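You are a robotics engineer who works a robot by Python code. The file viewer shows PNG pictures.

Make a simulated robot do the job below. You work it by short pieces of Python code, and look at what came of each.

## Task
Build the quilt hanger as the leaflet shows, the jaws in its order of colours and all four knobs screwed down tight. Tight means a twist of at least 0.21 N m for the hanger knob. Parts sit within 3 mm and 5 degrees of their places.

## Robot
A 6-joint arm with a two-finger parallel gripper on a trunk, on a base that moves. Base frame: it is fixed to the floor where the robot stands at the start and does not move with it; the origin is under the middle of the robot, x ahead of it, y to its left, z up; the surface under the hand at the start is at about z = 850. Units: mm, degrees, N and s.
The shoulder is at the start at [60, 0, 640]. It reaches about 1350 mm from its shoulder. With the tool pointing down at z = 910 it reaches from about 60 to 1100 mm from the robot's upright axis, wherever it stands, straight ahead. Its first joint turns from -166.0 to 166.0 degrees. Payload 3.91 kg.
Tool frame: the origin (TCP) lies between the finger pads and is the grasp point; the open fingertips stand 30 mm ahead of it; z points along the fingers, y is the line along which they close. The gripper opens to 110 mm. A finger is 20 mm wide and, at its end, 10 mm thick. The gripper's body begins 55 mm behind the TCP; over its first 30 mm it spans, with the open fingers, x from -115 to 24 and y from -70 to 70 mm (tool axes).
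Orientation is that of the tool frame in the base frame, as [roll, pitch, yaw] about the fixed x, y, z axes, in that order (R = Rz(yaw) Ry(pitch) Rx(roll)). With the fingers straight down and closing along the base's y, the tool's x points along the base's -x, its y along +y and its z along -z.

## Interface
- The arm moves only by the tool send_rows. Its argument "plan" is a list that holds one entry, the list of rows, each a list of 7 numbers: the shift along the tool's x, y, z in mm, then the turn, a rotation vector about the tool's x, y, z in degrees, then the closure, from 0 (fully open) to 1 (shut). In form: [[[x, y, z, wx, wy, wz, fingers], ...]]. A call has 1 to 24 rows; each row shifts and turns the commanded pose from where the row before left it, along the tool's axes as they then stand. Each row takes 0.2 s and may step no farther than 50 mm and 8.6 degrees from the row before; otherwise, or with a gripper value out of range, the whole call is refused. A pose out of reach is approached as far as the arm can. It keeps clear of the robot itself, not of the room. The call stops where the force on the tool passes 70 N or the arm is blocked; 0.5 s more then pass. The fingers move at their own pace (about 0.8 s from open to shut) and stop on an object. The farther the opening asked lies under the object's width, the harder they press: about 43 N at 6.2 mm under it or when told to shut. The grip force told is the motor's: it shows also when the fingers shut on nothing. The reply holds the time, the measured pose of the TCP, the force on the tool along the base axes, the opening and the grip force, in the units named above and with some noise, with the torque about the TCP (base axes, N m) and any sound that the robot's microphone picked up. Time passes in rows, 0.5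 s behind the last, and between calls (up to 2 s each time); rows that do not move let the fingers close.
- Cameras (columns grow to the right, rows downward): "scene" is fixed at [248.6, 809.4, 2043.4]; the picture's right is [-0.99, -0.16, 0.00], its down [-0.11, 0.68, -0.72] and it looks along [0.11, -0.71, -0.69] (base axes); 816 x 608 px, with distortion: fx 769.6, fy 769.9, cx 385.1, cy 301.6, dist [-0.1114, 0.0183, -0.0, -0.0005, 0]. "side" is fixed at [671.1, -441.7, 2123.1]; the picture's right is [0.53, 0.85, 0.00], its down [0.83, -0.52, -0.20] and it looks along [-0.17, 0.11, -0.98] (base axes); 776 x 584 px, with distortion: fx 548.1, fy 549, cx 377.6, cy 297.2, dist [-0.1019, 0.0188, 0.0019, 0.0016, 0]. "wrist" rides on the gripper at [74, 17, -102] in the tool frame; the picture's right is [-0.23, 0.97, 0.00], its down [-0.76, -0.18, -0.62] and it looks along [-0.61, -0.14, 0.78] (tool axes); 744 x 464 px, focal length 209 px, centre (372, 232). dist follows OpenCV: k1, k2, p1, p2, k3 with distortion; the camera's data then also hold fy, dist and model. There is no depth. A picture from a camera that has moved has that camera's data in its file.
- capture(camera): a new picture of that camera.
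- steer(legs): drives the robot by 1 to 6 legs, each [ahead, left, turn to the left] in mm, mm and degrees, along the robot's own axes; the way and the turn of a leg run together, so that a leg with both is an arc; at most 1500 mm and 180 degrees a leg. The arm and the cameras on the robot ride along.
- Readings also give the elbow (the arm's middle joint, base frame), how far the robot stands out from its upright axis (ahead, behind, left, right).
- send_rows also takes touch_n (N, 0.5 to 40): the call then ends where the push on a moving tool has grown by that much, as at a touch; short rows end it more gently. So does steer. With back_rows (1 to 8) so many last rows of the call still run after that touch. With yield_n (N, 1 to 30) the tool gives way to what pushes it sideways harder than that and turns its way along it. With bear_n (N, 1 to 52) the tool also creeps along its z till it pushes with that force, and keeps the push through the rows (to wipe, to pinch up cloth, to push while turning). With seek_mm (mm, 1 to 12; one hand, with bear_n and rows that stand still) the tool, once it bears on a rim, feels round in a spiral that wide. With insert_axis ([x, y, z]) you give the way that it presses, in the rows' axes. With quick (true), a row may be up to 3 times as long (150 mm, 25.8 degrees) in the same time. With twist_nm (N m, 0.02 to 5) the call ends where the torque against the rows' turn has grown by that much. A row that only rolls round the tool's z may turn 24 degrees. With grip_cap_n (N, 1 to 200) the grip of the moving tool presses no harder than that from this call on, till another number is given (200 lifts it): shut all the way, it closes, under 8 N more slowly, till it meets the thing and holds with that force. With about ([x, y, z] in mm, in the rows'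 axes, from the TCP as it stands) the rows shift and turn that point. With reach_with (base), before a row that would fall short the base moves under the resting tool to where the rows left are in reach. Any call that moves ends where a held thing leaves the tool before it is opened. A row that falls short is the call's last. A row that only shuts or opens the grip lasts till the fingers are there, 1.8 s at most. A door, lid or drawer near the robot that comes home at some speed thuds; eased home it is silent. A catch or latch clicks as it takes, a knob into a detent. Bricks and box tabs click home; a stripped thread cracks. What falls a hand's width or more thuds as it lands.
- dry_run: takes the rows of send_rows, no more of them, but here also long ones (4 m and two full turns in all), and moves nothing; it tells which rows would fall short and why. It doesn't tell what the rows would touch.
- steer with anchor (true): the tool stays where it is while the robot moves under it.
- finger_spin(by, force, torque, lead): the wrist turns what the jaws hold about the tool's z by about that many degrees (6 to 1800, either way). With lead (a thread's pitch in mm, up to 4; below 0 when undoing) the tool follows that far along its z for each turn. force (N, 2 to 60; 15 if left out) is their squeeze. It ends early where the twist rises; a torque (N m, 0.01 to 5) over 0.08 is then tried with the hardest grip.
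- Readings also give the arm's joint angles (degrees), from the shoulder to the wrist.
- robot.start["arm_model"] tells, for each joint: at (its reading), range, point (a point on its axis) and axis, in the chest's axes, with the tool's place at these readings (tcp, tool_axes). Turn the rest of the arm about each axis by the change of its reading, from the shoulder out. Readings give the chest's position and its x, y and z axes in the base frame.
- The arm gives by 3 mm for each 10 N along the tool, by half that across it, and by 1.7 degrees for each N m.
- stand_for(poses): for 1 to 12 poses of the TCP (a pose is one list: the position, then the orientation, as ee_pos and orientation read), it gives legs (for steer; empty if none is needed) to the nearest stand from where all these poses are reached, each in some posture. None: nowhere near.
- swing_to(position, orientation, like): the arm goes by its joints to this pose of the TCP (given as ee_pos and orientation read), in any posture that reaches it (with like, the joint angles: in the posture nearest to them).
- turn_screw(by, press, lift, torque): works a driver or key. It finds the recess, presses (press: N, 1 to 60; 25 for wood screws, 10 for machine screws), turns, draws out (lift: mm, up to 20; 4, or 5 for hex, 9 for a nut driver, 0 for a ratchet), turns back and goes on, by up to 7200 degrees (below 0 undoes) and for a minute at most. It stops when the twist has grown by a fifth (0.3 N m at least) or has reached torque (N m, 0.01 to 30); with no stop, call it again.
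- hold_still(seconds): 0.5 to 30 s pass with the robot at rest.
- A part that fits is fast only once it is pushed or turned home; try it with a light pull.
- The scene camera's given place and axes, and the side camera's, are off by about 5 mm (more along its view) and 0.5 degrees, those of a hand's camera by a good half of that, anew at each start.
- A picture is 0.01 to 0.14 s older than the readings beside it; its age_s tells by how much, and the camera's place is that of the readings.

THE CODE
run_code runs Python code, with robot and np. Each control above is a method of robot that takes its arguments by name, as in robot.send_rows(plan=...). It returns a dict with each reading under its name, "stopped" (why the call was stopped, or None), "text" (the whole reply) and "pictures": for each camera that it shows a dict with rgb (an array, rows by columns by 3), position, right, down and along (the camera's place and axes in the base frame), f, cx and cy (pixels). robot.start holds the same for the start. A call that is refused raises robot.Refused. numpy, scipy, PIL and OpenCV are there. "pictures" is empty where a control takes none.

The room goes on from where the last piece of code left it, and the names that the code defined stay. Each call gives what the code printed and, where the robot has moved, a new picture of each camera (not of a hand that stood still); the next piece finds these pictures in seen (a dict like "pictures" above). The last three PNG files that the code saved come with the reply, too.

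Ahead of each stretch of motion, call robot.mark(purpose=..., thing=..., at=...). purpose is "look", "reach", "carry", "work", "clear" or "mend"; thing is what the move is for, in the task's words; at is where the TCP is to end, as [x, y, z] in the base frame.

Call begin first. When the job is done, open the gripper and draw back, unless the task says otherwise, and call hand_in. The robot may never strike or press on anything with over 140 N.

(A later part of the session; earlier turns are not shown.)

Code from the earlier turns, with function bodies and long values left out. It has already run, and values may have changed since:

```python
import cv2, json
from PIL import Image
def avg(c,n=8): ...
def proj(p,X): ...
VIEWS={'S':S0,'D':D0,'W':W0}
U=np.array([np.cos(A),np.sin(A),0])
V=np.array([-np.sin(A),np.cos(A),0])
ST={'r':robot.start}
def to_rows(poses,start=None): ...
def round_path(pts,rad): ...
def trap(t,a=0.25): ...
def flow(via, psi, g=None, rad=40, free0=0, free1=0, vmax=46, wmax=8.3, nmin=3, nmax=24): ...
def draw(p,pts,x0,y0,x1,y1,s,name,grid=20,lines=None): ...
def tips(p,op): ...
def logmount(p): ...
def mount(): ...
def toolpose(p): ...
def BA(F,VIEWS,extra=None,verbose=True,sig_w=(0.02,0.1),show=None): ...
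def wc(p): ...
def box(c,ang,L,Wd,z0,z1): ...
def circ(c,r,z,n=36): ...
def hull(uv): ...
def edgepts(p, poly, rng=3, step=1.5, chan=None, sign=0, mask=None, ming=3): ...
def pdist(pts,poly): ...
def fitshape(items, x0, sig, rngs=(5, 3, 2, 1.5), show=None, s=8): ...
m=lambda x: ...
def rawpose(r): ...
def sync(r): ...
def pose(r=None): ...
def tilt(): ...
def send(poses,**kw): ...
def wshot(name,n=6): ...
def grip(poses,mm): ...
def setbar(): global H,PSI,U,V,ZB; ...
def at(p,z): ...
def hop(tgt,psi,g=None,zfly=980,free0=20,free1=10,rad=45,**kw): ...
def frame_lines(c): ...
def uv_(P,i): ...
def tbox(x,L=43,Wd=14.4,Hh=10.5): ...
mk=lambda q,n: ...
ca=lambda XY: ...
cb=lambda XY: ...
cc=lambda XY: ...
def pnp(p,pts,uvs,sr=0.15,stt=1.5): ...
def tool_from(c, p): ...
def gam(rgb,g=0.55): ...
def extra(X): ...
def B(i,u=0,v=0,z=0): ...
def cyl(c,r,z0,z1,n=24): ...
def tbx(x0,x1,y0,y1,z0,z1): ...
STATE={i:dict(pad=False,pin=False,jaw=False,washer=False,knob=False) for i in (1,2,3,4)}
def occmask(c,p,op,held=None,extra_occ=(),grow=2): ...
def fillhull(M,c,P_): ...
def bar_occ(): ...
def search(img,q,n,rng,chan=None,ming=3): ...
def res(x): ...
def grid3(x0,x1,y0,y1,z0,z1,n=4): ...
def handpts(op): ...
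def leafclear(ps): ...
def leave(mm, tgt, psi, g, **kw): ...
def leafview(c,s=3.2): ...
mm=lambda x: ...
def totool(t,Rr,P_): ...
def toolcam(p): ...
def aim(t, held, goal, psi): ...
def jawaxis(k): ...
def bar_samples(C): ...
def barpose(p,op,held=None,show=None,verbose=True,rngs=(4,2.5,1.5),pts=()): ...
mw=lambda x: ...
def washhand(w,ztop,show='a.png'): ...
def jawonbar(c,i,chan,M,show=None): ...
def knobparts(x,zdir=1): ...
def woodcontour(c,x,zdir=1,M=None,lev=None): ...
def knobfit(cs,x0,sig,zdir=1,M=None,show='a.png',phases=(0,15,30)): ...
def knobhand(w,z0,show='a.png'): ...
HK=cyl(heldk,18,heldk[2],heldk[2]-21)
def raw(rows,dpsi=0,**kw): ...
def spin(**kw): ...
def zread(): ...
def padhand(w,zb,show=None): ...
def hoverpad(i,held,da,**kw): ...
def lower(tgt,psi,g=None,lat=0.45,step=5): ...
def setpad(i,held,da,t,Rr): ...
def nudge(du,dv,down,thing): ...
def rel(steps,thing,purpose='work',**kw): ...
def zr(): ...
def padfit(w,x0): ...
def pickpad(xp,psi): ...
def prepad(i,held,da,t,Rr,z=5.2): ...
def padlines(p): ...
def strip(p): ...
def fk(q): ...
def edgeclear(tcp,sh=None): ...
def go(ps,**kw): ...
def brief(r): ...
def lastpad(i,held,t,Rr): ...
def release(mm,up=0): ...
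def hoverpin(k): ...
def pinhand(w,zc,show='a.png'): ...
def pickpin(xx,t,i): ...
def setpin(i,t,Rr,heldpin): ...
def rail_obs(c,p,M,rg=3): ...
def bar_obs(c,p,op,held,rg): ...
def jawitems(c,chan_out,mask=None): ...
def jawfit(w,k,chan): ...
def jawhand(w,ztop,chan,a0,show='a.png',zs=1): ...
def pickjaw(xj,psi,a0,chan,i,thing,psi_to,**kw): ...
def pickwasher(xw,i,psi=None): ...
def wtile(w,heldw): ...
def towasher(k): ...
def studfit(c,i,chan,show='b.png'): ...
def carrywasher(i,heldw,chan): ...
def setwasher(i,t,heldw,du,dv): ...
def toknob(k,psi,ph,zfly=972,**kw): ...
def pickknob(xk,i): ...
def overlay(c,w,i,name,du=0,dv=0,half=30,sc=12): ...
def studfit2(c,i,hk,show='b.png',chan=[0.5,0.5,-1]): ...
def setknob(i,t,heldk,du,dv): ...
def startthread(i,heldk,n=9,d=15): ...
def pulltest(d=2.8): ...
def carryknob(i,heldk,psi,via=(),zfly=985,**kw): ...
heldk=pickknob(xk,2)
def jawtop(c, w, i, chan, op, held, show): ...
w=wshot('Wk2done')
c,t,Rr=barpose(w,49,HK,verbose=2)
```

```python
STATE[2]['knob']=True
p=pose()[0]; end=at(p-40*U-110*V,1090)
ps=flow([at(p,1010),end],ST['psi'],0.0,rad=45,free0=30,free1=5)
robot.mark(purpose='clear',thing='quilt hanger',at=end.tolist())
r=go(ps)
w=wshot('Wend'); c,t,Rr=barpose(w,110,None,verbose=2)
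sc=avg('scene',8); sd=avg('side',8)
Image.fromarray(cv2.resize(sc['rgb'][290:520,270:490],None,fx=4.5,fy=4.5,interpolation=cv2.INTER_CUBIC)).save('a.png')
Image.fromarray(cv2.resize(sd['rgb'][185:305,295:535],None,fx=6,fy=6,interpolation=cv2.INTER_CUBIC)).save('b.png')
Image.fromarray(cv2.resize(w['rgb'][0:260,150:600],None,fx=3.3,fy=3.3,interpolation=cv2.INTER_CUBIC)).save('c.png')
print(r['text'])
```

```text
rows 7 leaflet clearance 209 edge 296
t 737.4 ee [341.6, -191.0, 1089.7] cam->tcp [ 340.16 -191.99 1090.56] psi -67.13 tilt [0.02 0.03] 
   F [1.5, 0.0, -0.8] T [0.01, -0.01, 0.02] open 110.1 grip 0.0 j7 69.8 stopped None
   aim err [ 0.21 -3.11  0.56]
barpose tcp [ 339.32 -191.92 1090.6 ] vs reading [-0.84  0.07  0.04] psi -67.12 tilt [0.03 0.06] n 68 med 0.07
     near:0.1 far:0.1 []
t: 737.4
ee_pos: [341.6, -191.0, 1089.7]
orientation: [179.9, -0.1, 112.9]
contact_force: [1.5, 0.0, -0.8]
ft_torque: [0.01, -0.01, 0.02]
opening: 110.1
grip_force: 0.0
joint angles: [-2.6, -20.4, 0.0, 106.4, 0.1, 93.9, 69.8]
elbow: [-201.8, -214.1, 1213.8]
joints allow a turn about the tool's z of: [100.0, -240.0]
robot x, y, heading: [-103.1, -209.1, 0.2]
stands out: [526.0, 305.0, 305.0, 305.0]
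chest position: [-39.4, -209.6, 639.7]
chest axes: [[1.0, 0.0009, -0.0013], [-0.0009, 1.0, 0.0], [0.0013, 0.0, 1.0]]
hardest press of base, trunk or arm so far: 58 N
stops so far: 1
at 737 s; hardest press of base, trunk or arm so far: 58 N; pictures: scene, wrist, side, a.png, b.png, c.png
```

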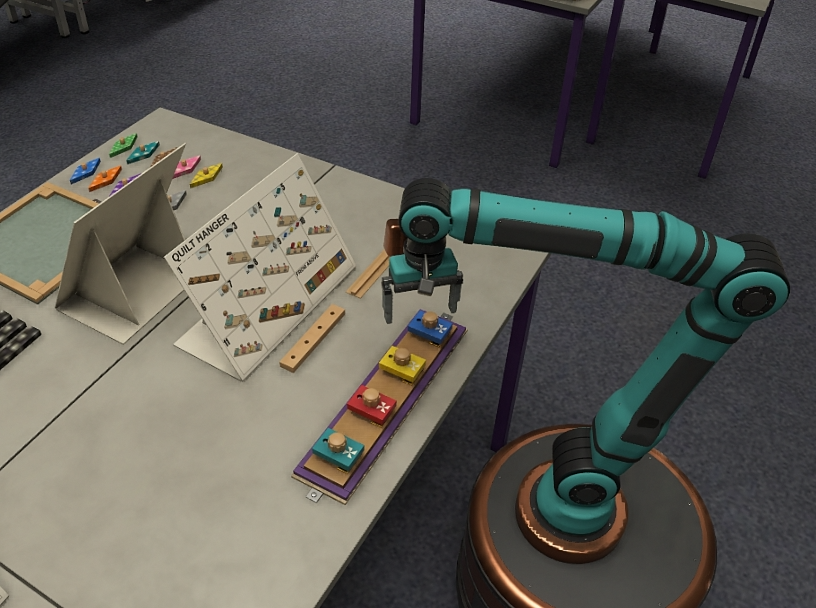

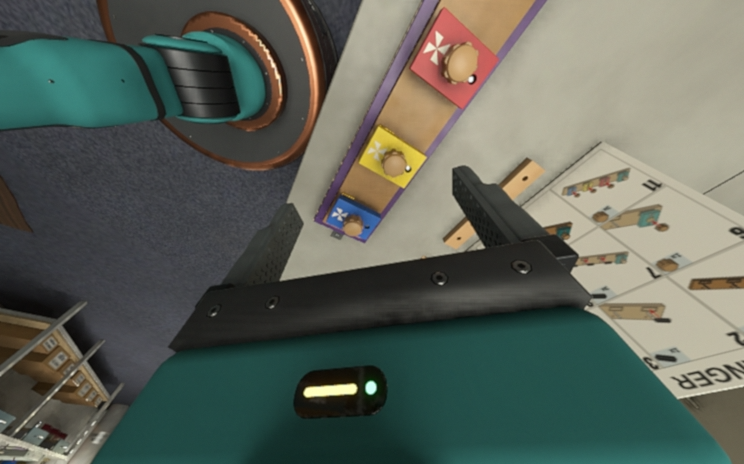

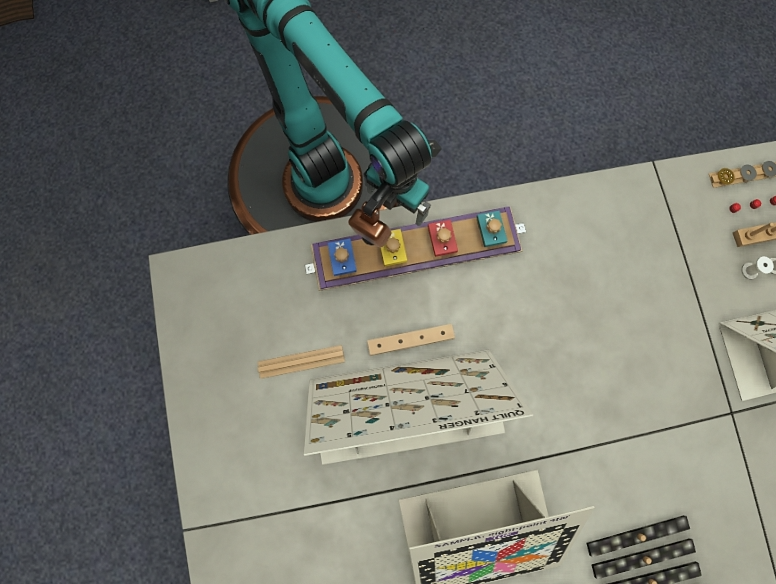

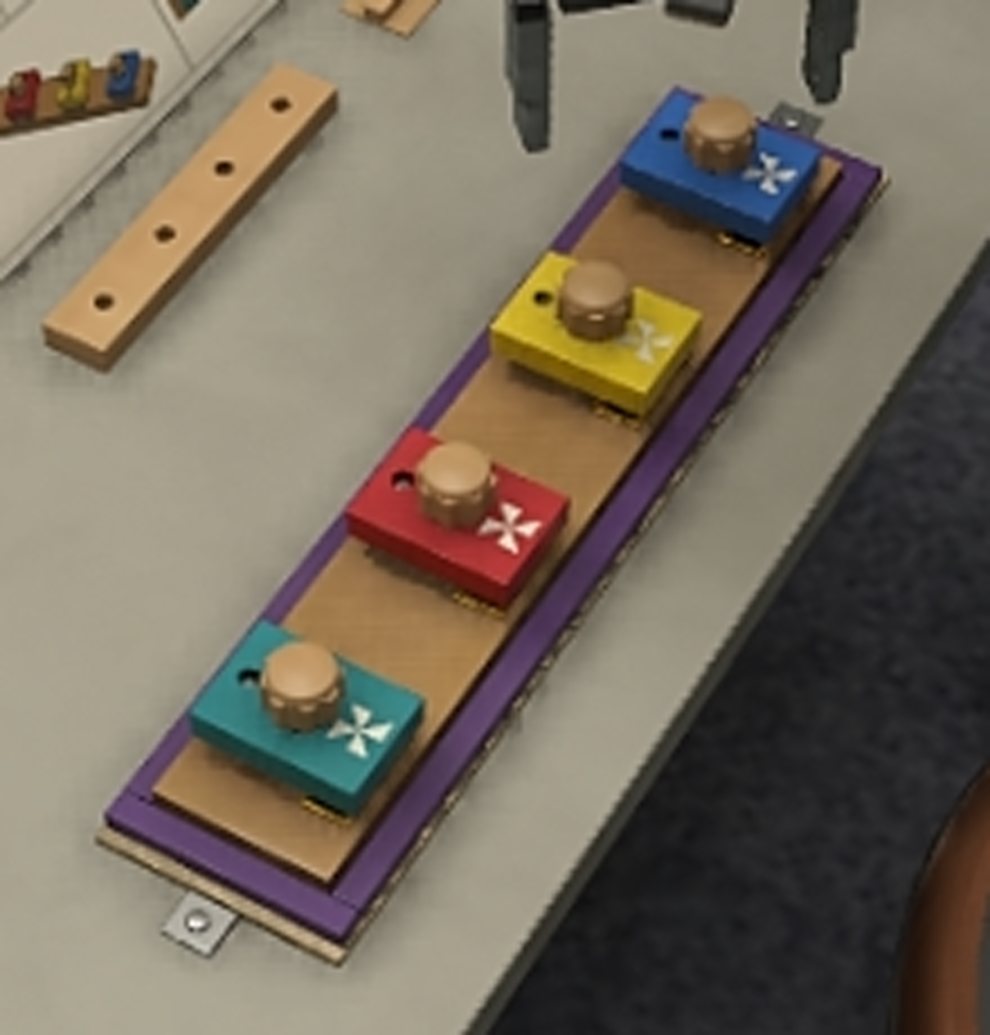

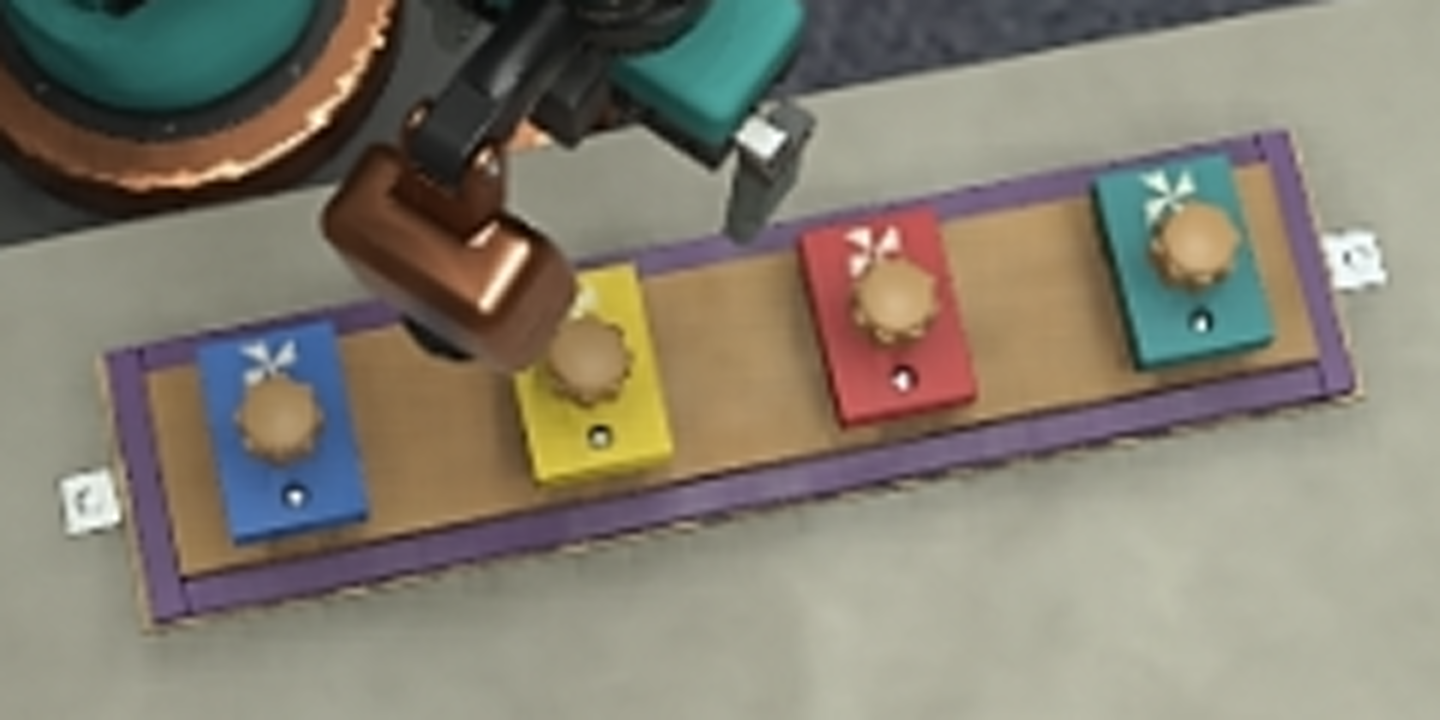

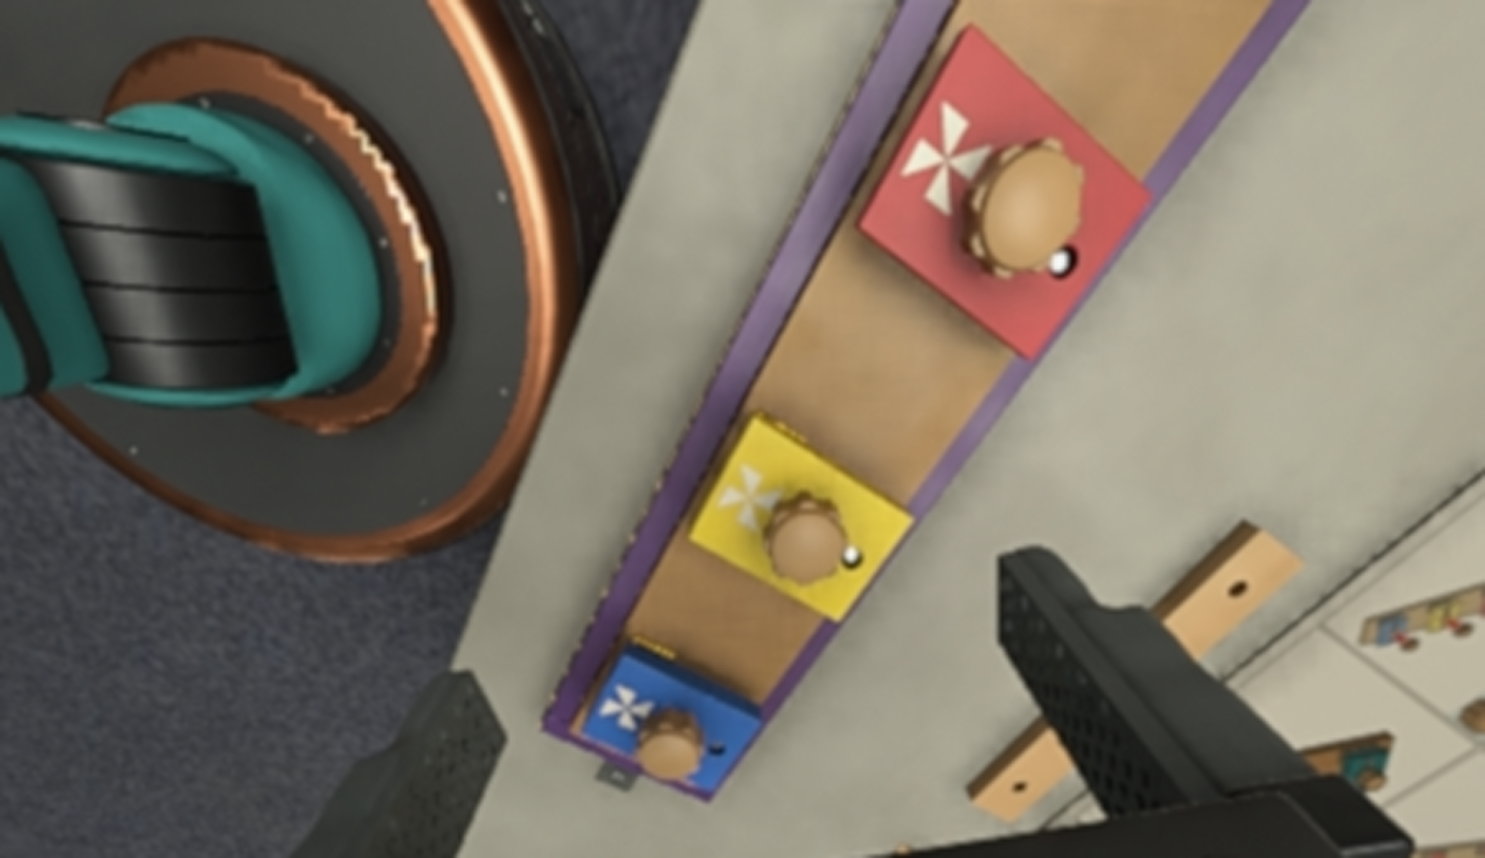

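```python
def jawtop2(c,w,i,chan):
    M=np.zeros(w['rgb'].shape[:2],np.uint8)
    s=B(i,-26,0); uv=proj(c,cyl(s[:2],19,ZB+30,ZB+54,24)); cv2.fillConvexPoly(M,cv2.convexHull(uv.round().astype(np.int32)),1)
    return jawonbar(c,i,chan,M,None)
for i,nm,ch in [(2,'red',[-1,1,0]),(3,'yellow',[-0.5,-0.5,1]),(4,'blue',[1,0,-1])]:
    print(nm,end=' '); jawtop2(c,w,i,ch)
# knob outlines as they should stand on their washers
def kov(c,img,i,half=22,sc=10):
    s=B(i,-26,0); q=proj(c,B(i,-26,0,42))[0]; x0,y0=int(q[0]-half),int(q[1]-half)
    im=cv2.resize(gam(np.ascontiguousarray(img[y0:y0+2*half,x0:x0+2*half]),0.8),(440,440),interpolation=cv2.INTER_CUBIC); sc=440/(2*half)
    T=lambda uv:(((np.atleast_2d(uv)-[x0,y0]+0.5)*sc-0.5)*16).round().astype(np.int32)
    for R_,z,col in [(16.7,31.8,(0,255,0)),(14.6,31.8+19.3,(0,0,255))]:
        cv2.polylines(im,[T(proj(c,circ(s[:2],R_,ZB+z)))],True,col,1,cv2.LINE_AA,4)
    return im
w2=VIEWS['Wks2']; c2,_,_=barpose(w2,31.6,HK,verbose=False); w3=VIEWS['Wks3']; c3,_,_=barpose(w3,31.6,HK,verbose=False)
Image.fromarray(np.hstack([kov(c2,w2['rgb'],1,36),kov(c,w['rgb'],2,30),kov(c2,w2['rgb'],3,45),kov(c3,w3['rgb'],4,36)])).save('a.png')
S0=robot.start['pictures']
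Image.fromarray(np.hstack([S0['scene']['rgb'],sc['rgb'].astype(np.uint8)])).save('b.png')
Image.fromarray(np.hstack([S0['side']['rgb'],sd['rgb'].astype(np.uint8)])).save('c.png')
```

```text
red fit [ 1.23 -1.49  0.3  26.96] n 169 med|r| 0.22 inl 1.00
yellow fit [ 1.28 -3.28 -0.17 25.72] n 119 med|r| 0.19 inl 0.94
blue fit [ 0.45 -1.2  -0.23 27.93] n 78 med|r| 0.11 inl 0.96
at 737 s; hardest press of base, trunk or arm so far: 58 N; pictures: a.png, b.png, c.png
```

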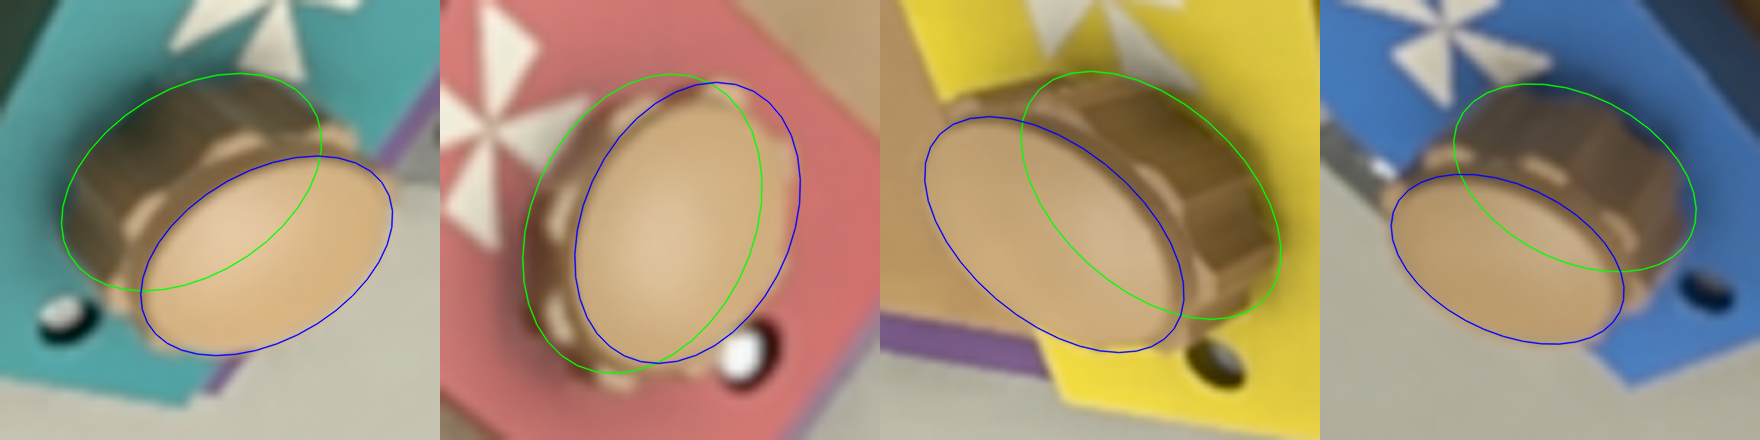

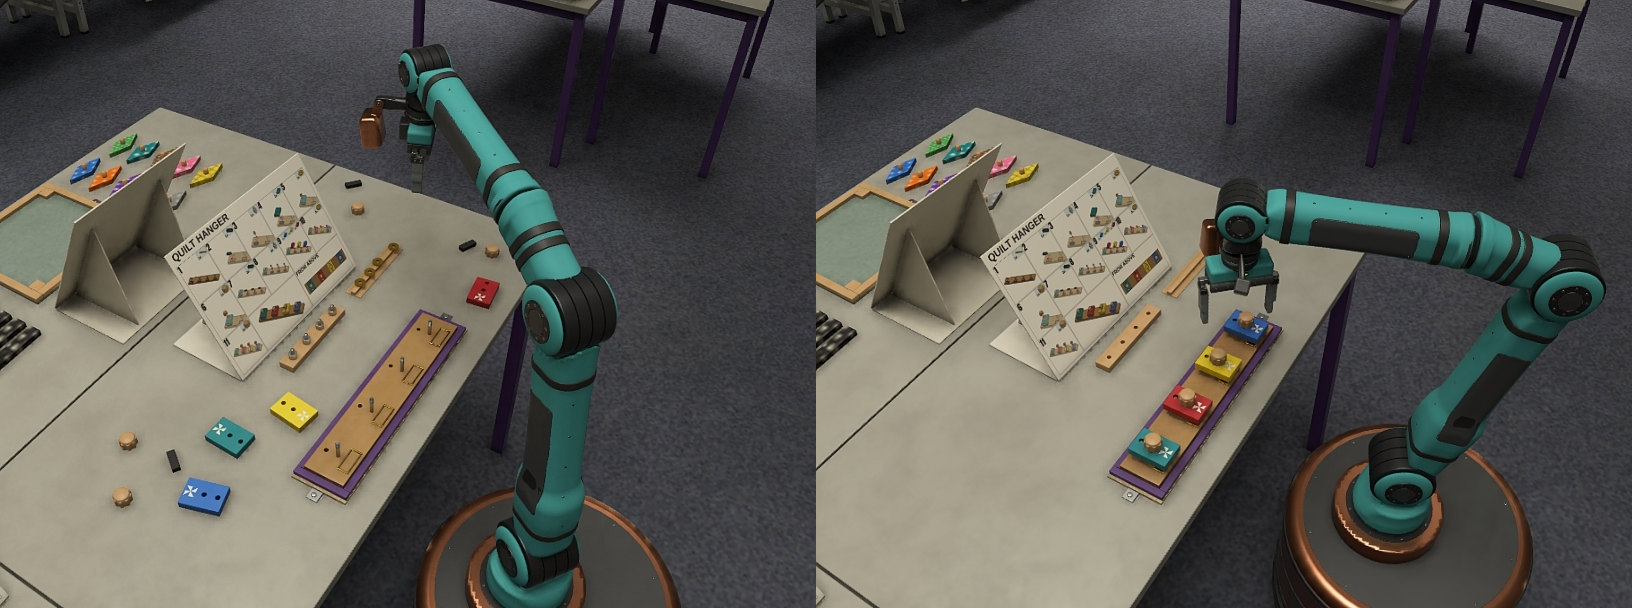

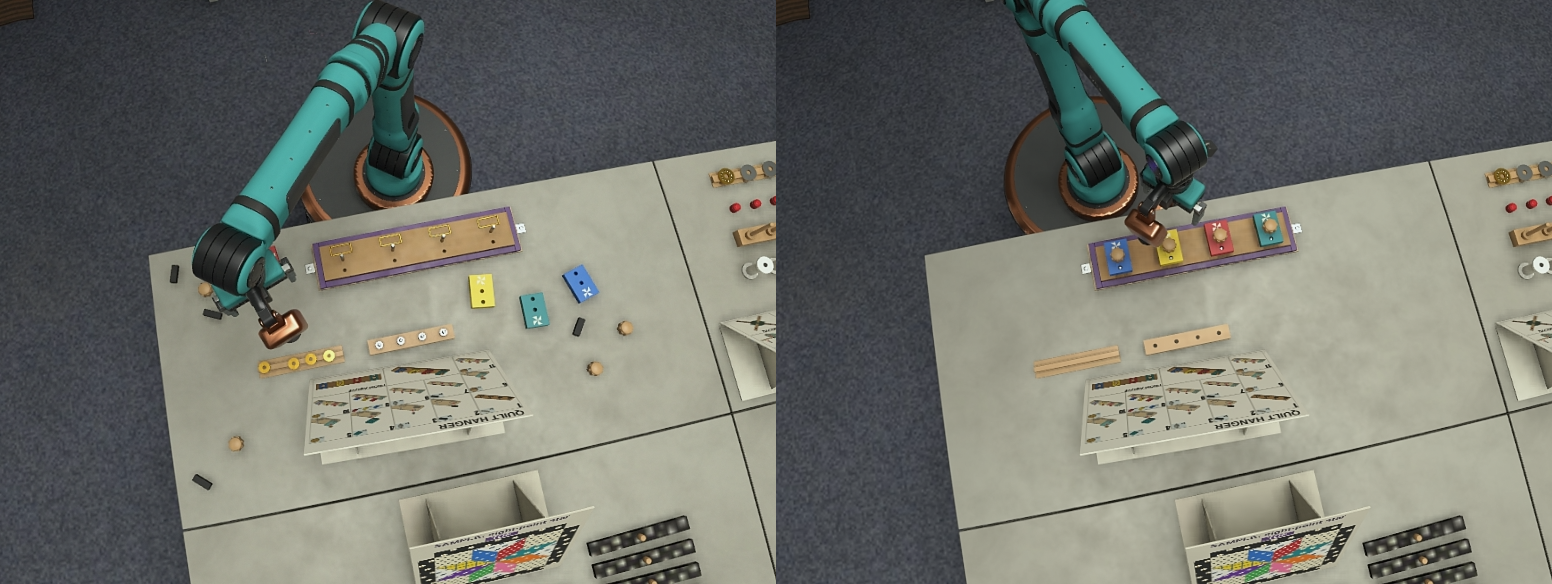

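```python
def jawfix(c,w,i,chan):
    M=np.zeros(w['rgb'].shape[:2],np.uint8)
    s=B(i,-26,0); uv=proj(c,cyl(s[:2],19,ZB+30,ZB+54,24)); cv2.fillConvexPoly(M,cv2.convexHull(uv.round().astype(np.int32)),1)
    mk=lambda q,n: M[int(round(np.clip(q[1],0,463))),int(round(np.clip(q[0],0,743)))]==0
    def mj(x):
        a=PSI+x[2]; e=np.array([np.cos(np.radians(a)),np.sin(np.radians(a)),0]); return box(B(i,-26+x[0],x[1])-0.85*e,a,77.5,52.9,ZB+12.4,ZB+28.4)
    return fitshape([(c,mj,dict(chan=chan,sign=1,mask=mk,ming=2))],[0,0,0],[3,3,3],rngs=(3,2,1.5))
for i,nm,ch in [(2,'red',[-1,1,0]),(3,'yellow',[-0.5,-0.5,1]),(4,'blue',[1,0,-1])]:
    print(nm,end=' '); jawfix(c,w,i,ch)
```

```text
red fit [ 0.94 -1.75  0.37] n 169 med|r| 0.18 inl 1.00
yellow fit [ 0.77 -2.63 -0.31] n 120 med|r| 0.23 inl 0.93
blue fit [ 0.35 -0.93 -0.24] n 78 med|r| 0.11 inl 0.96
at 737 s; hardest press of base, trunk or arm so far: 58 N; pictures: none, as the robot has not moved
```

Request:
hand_in()

```text
Handed in.
```

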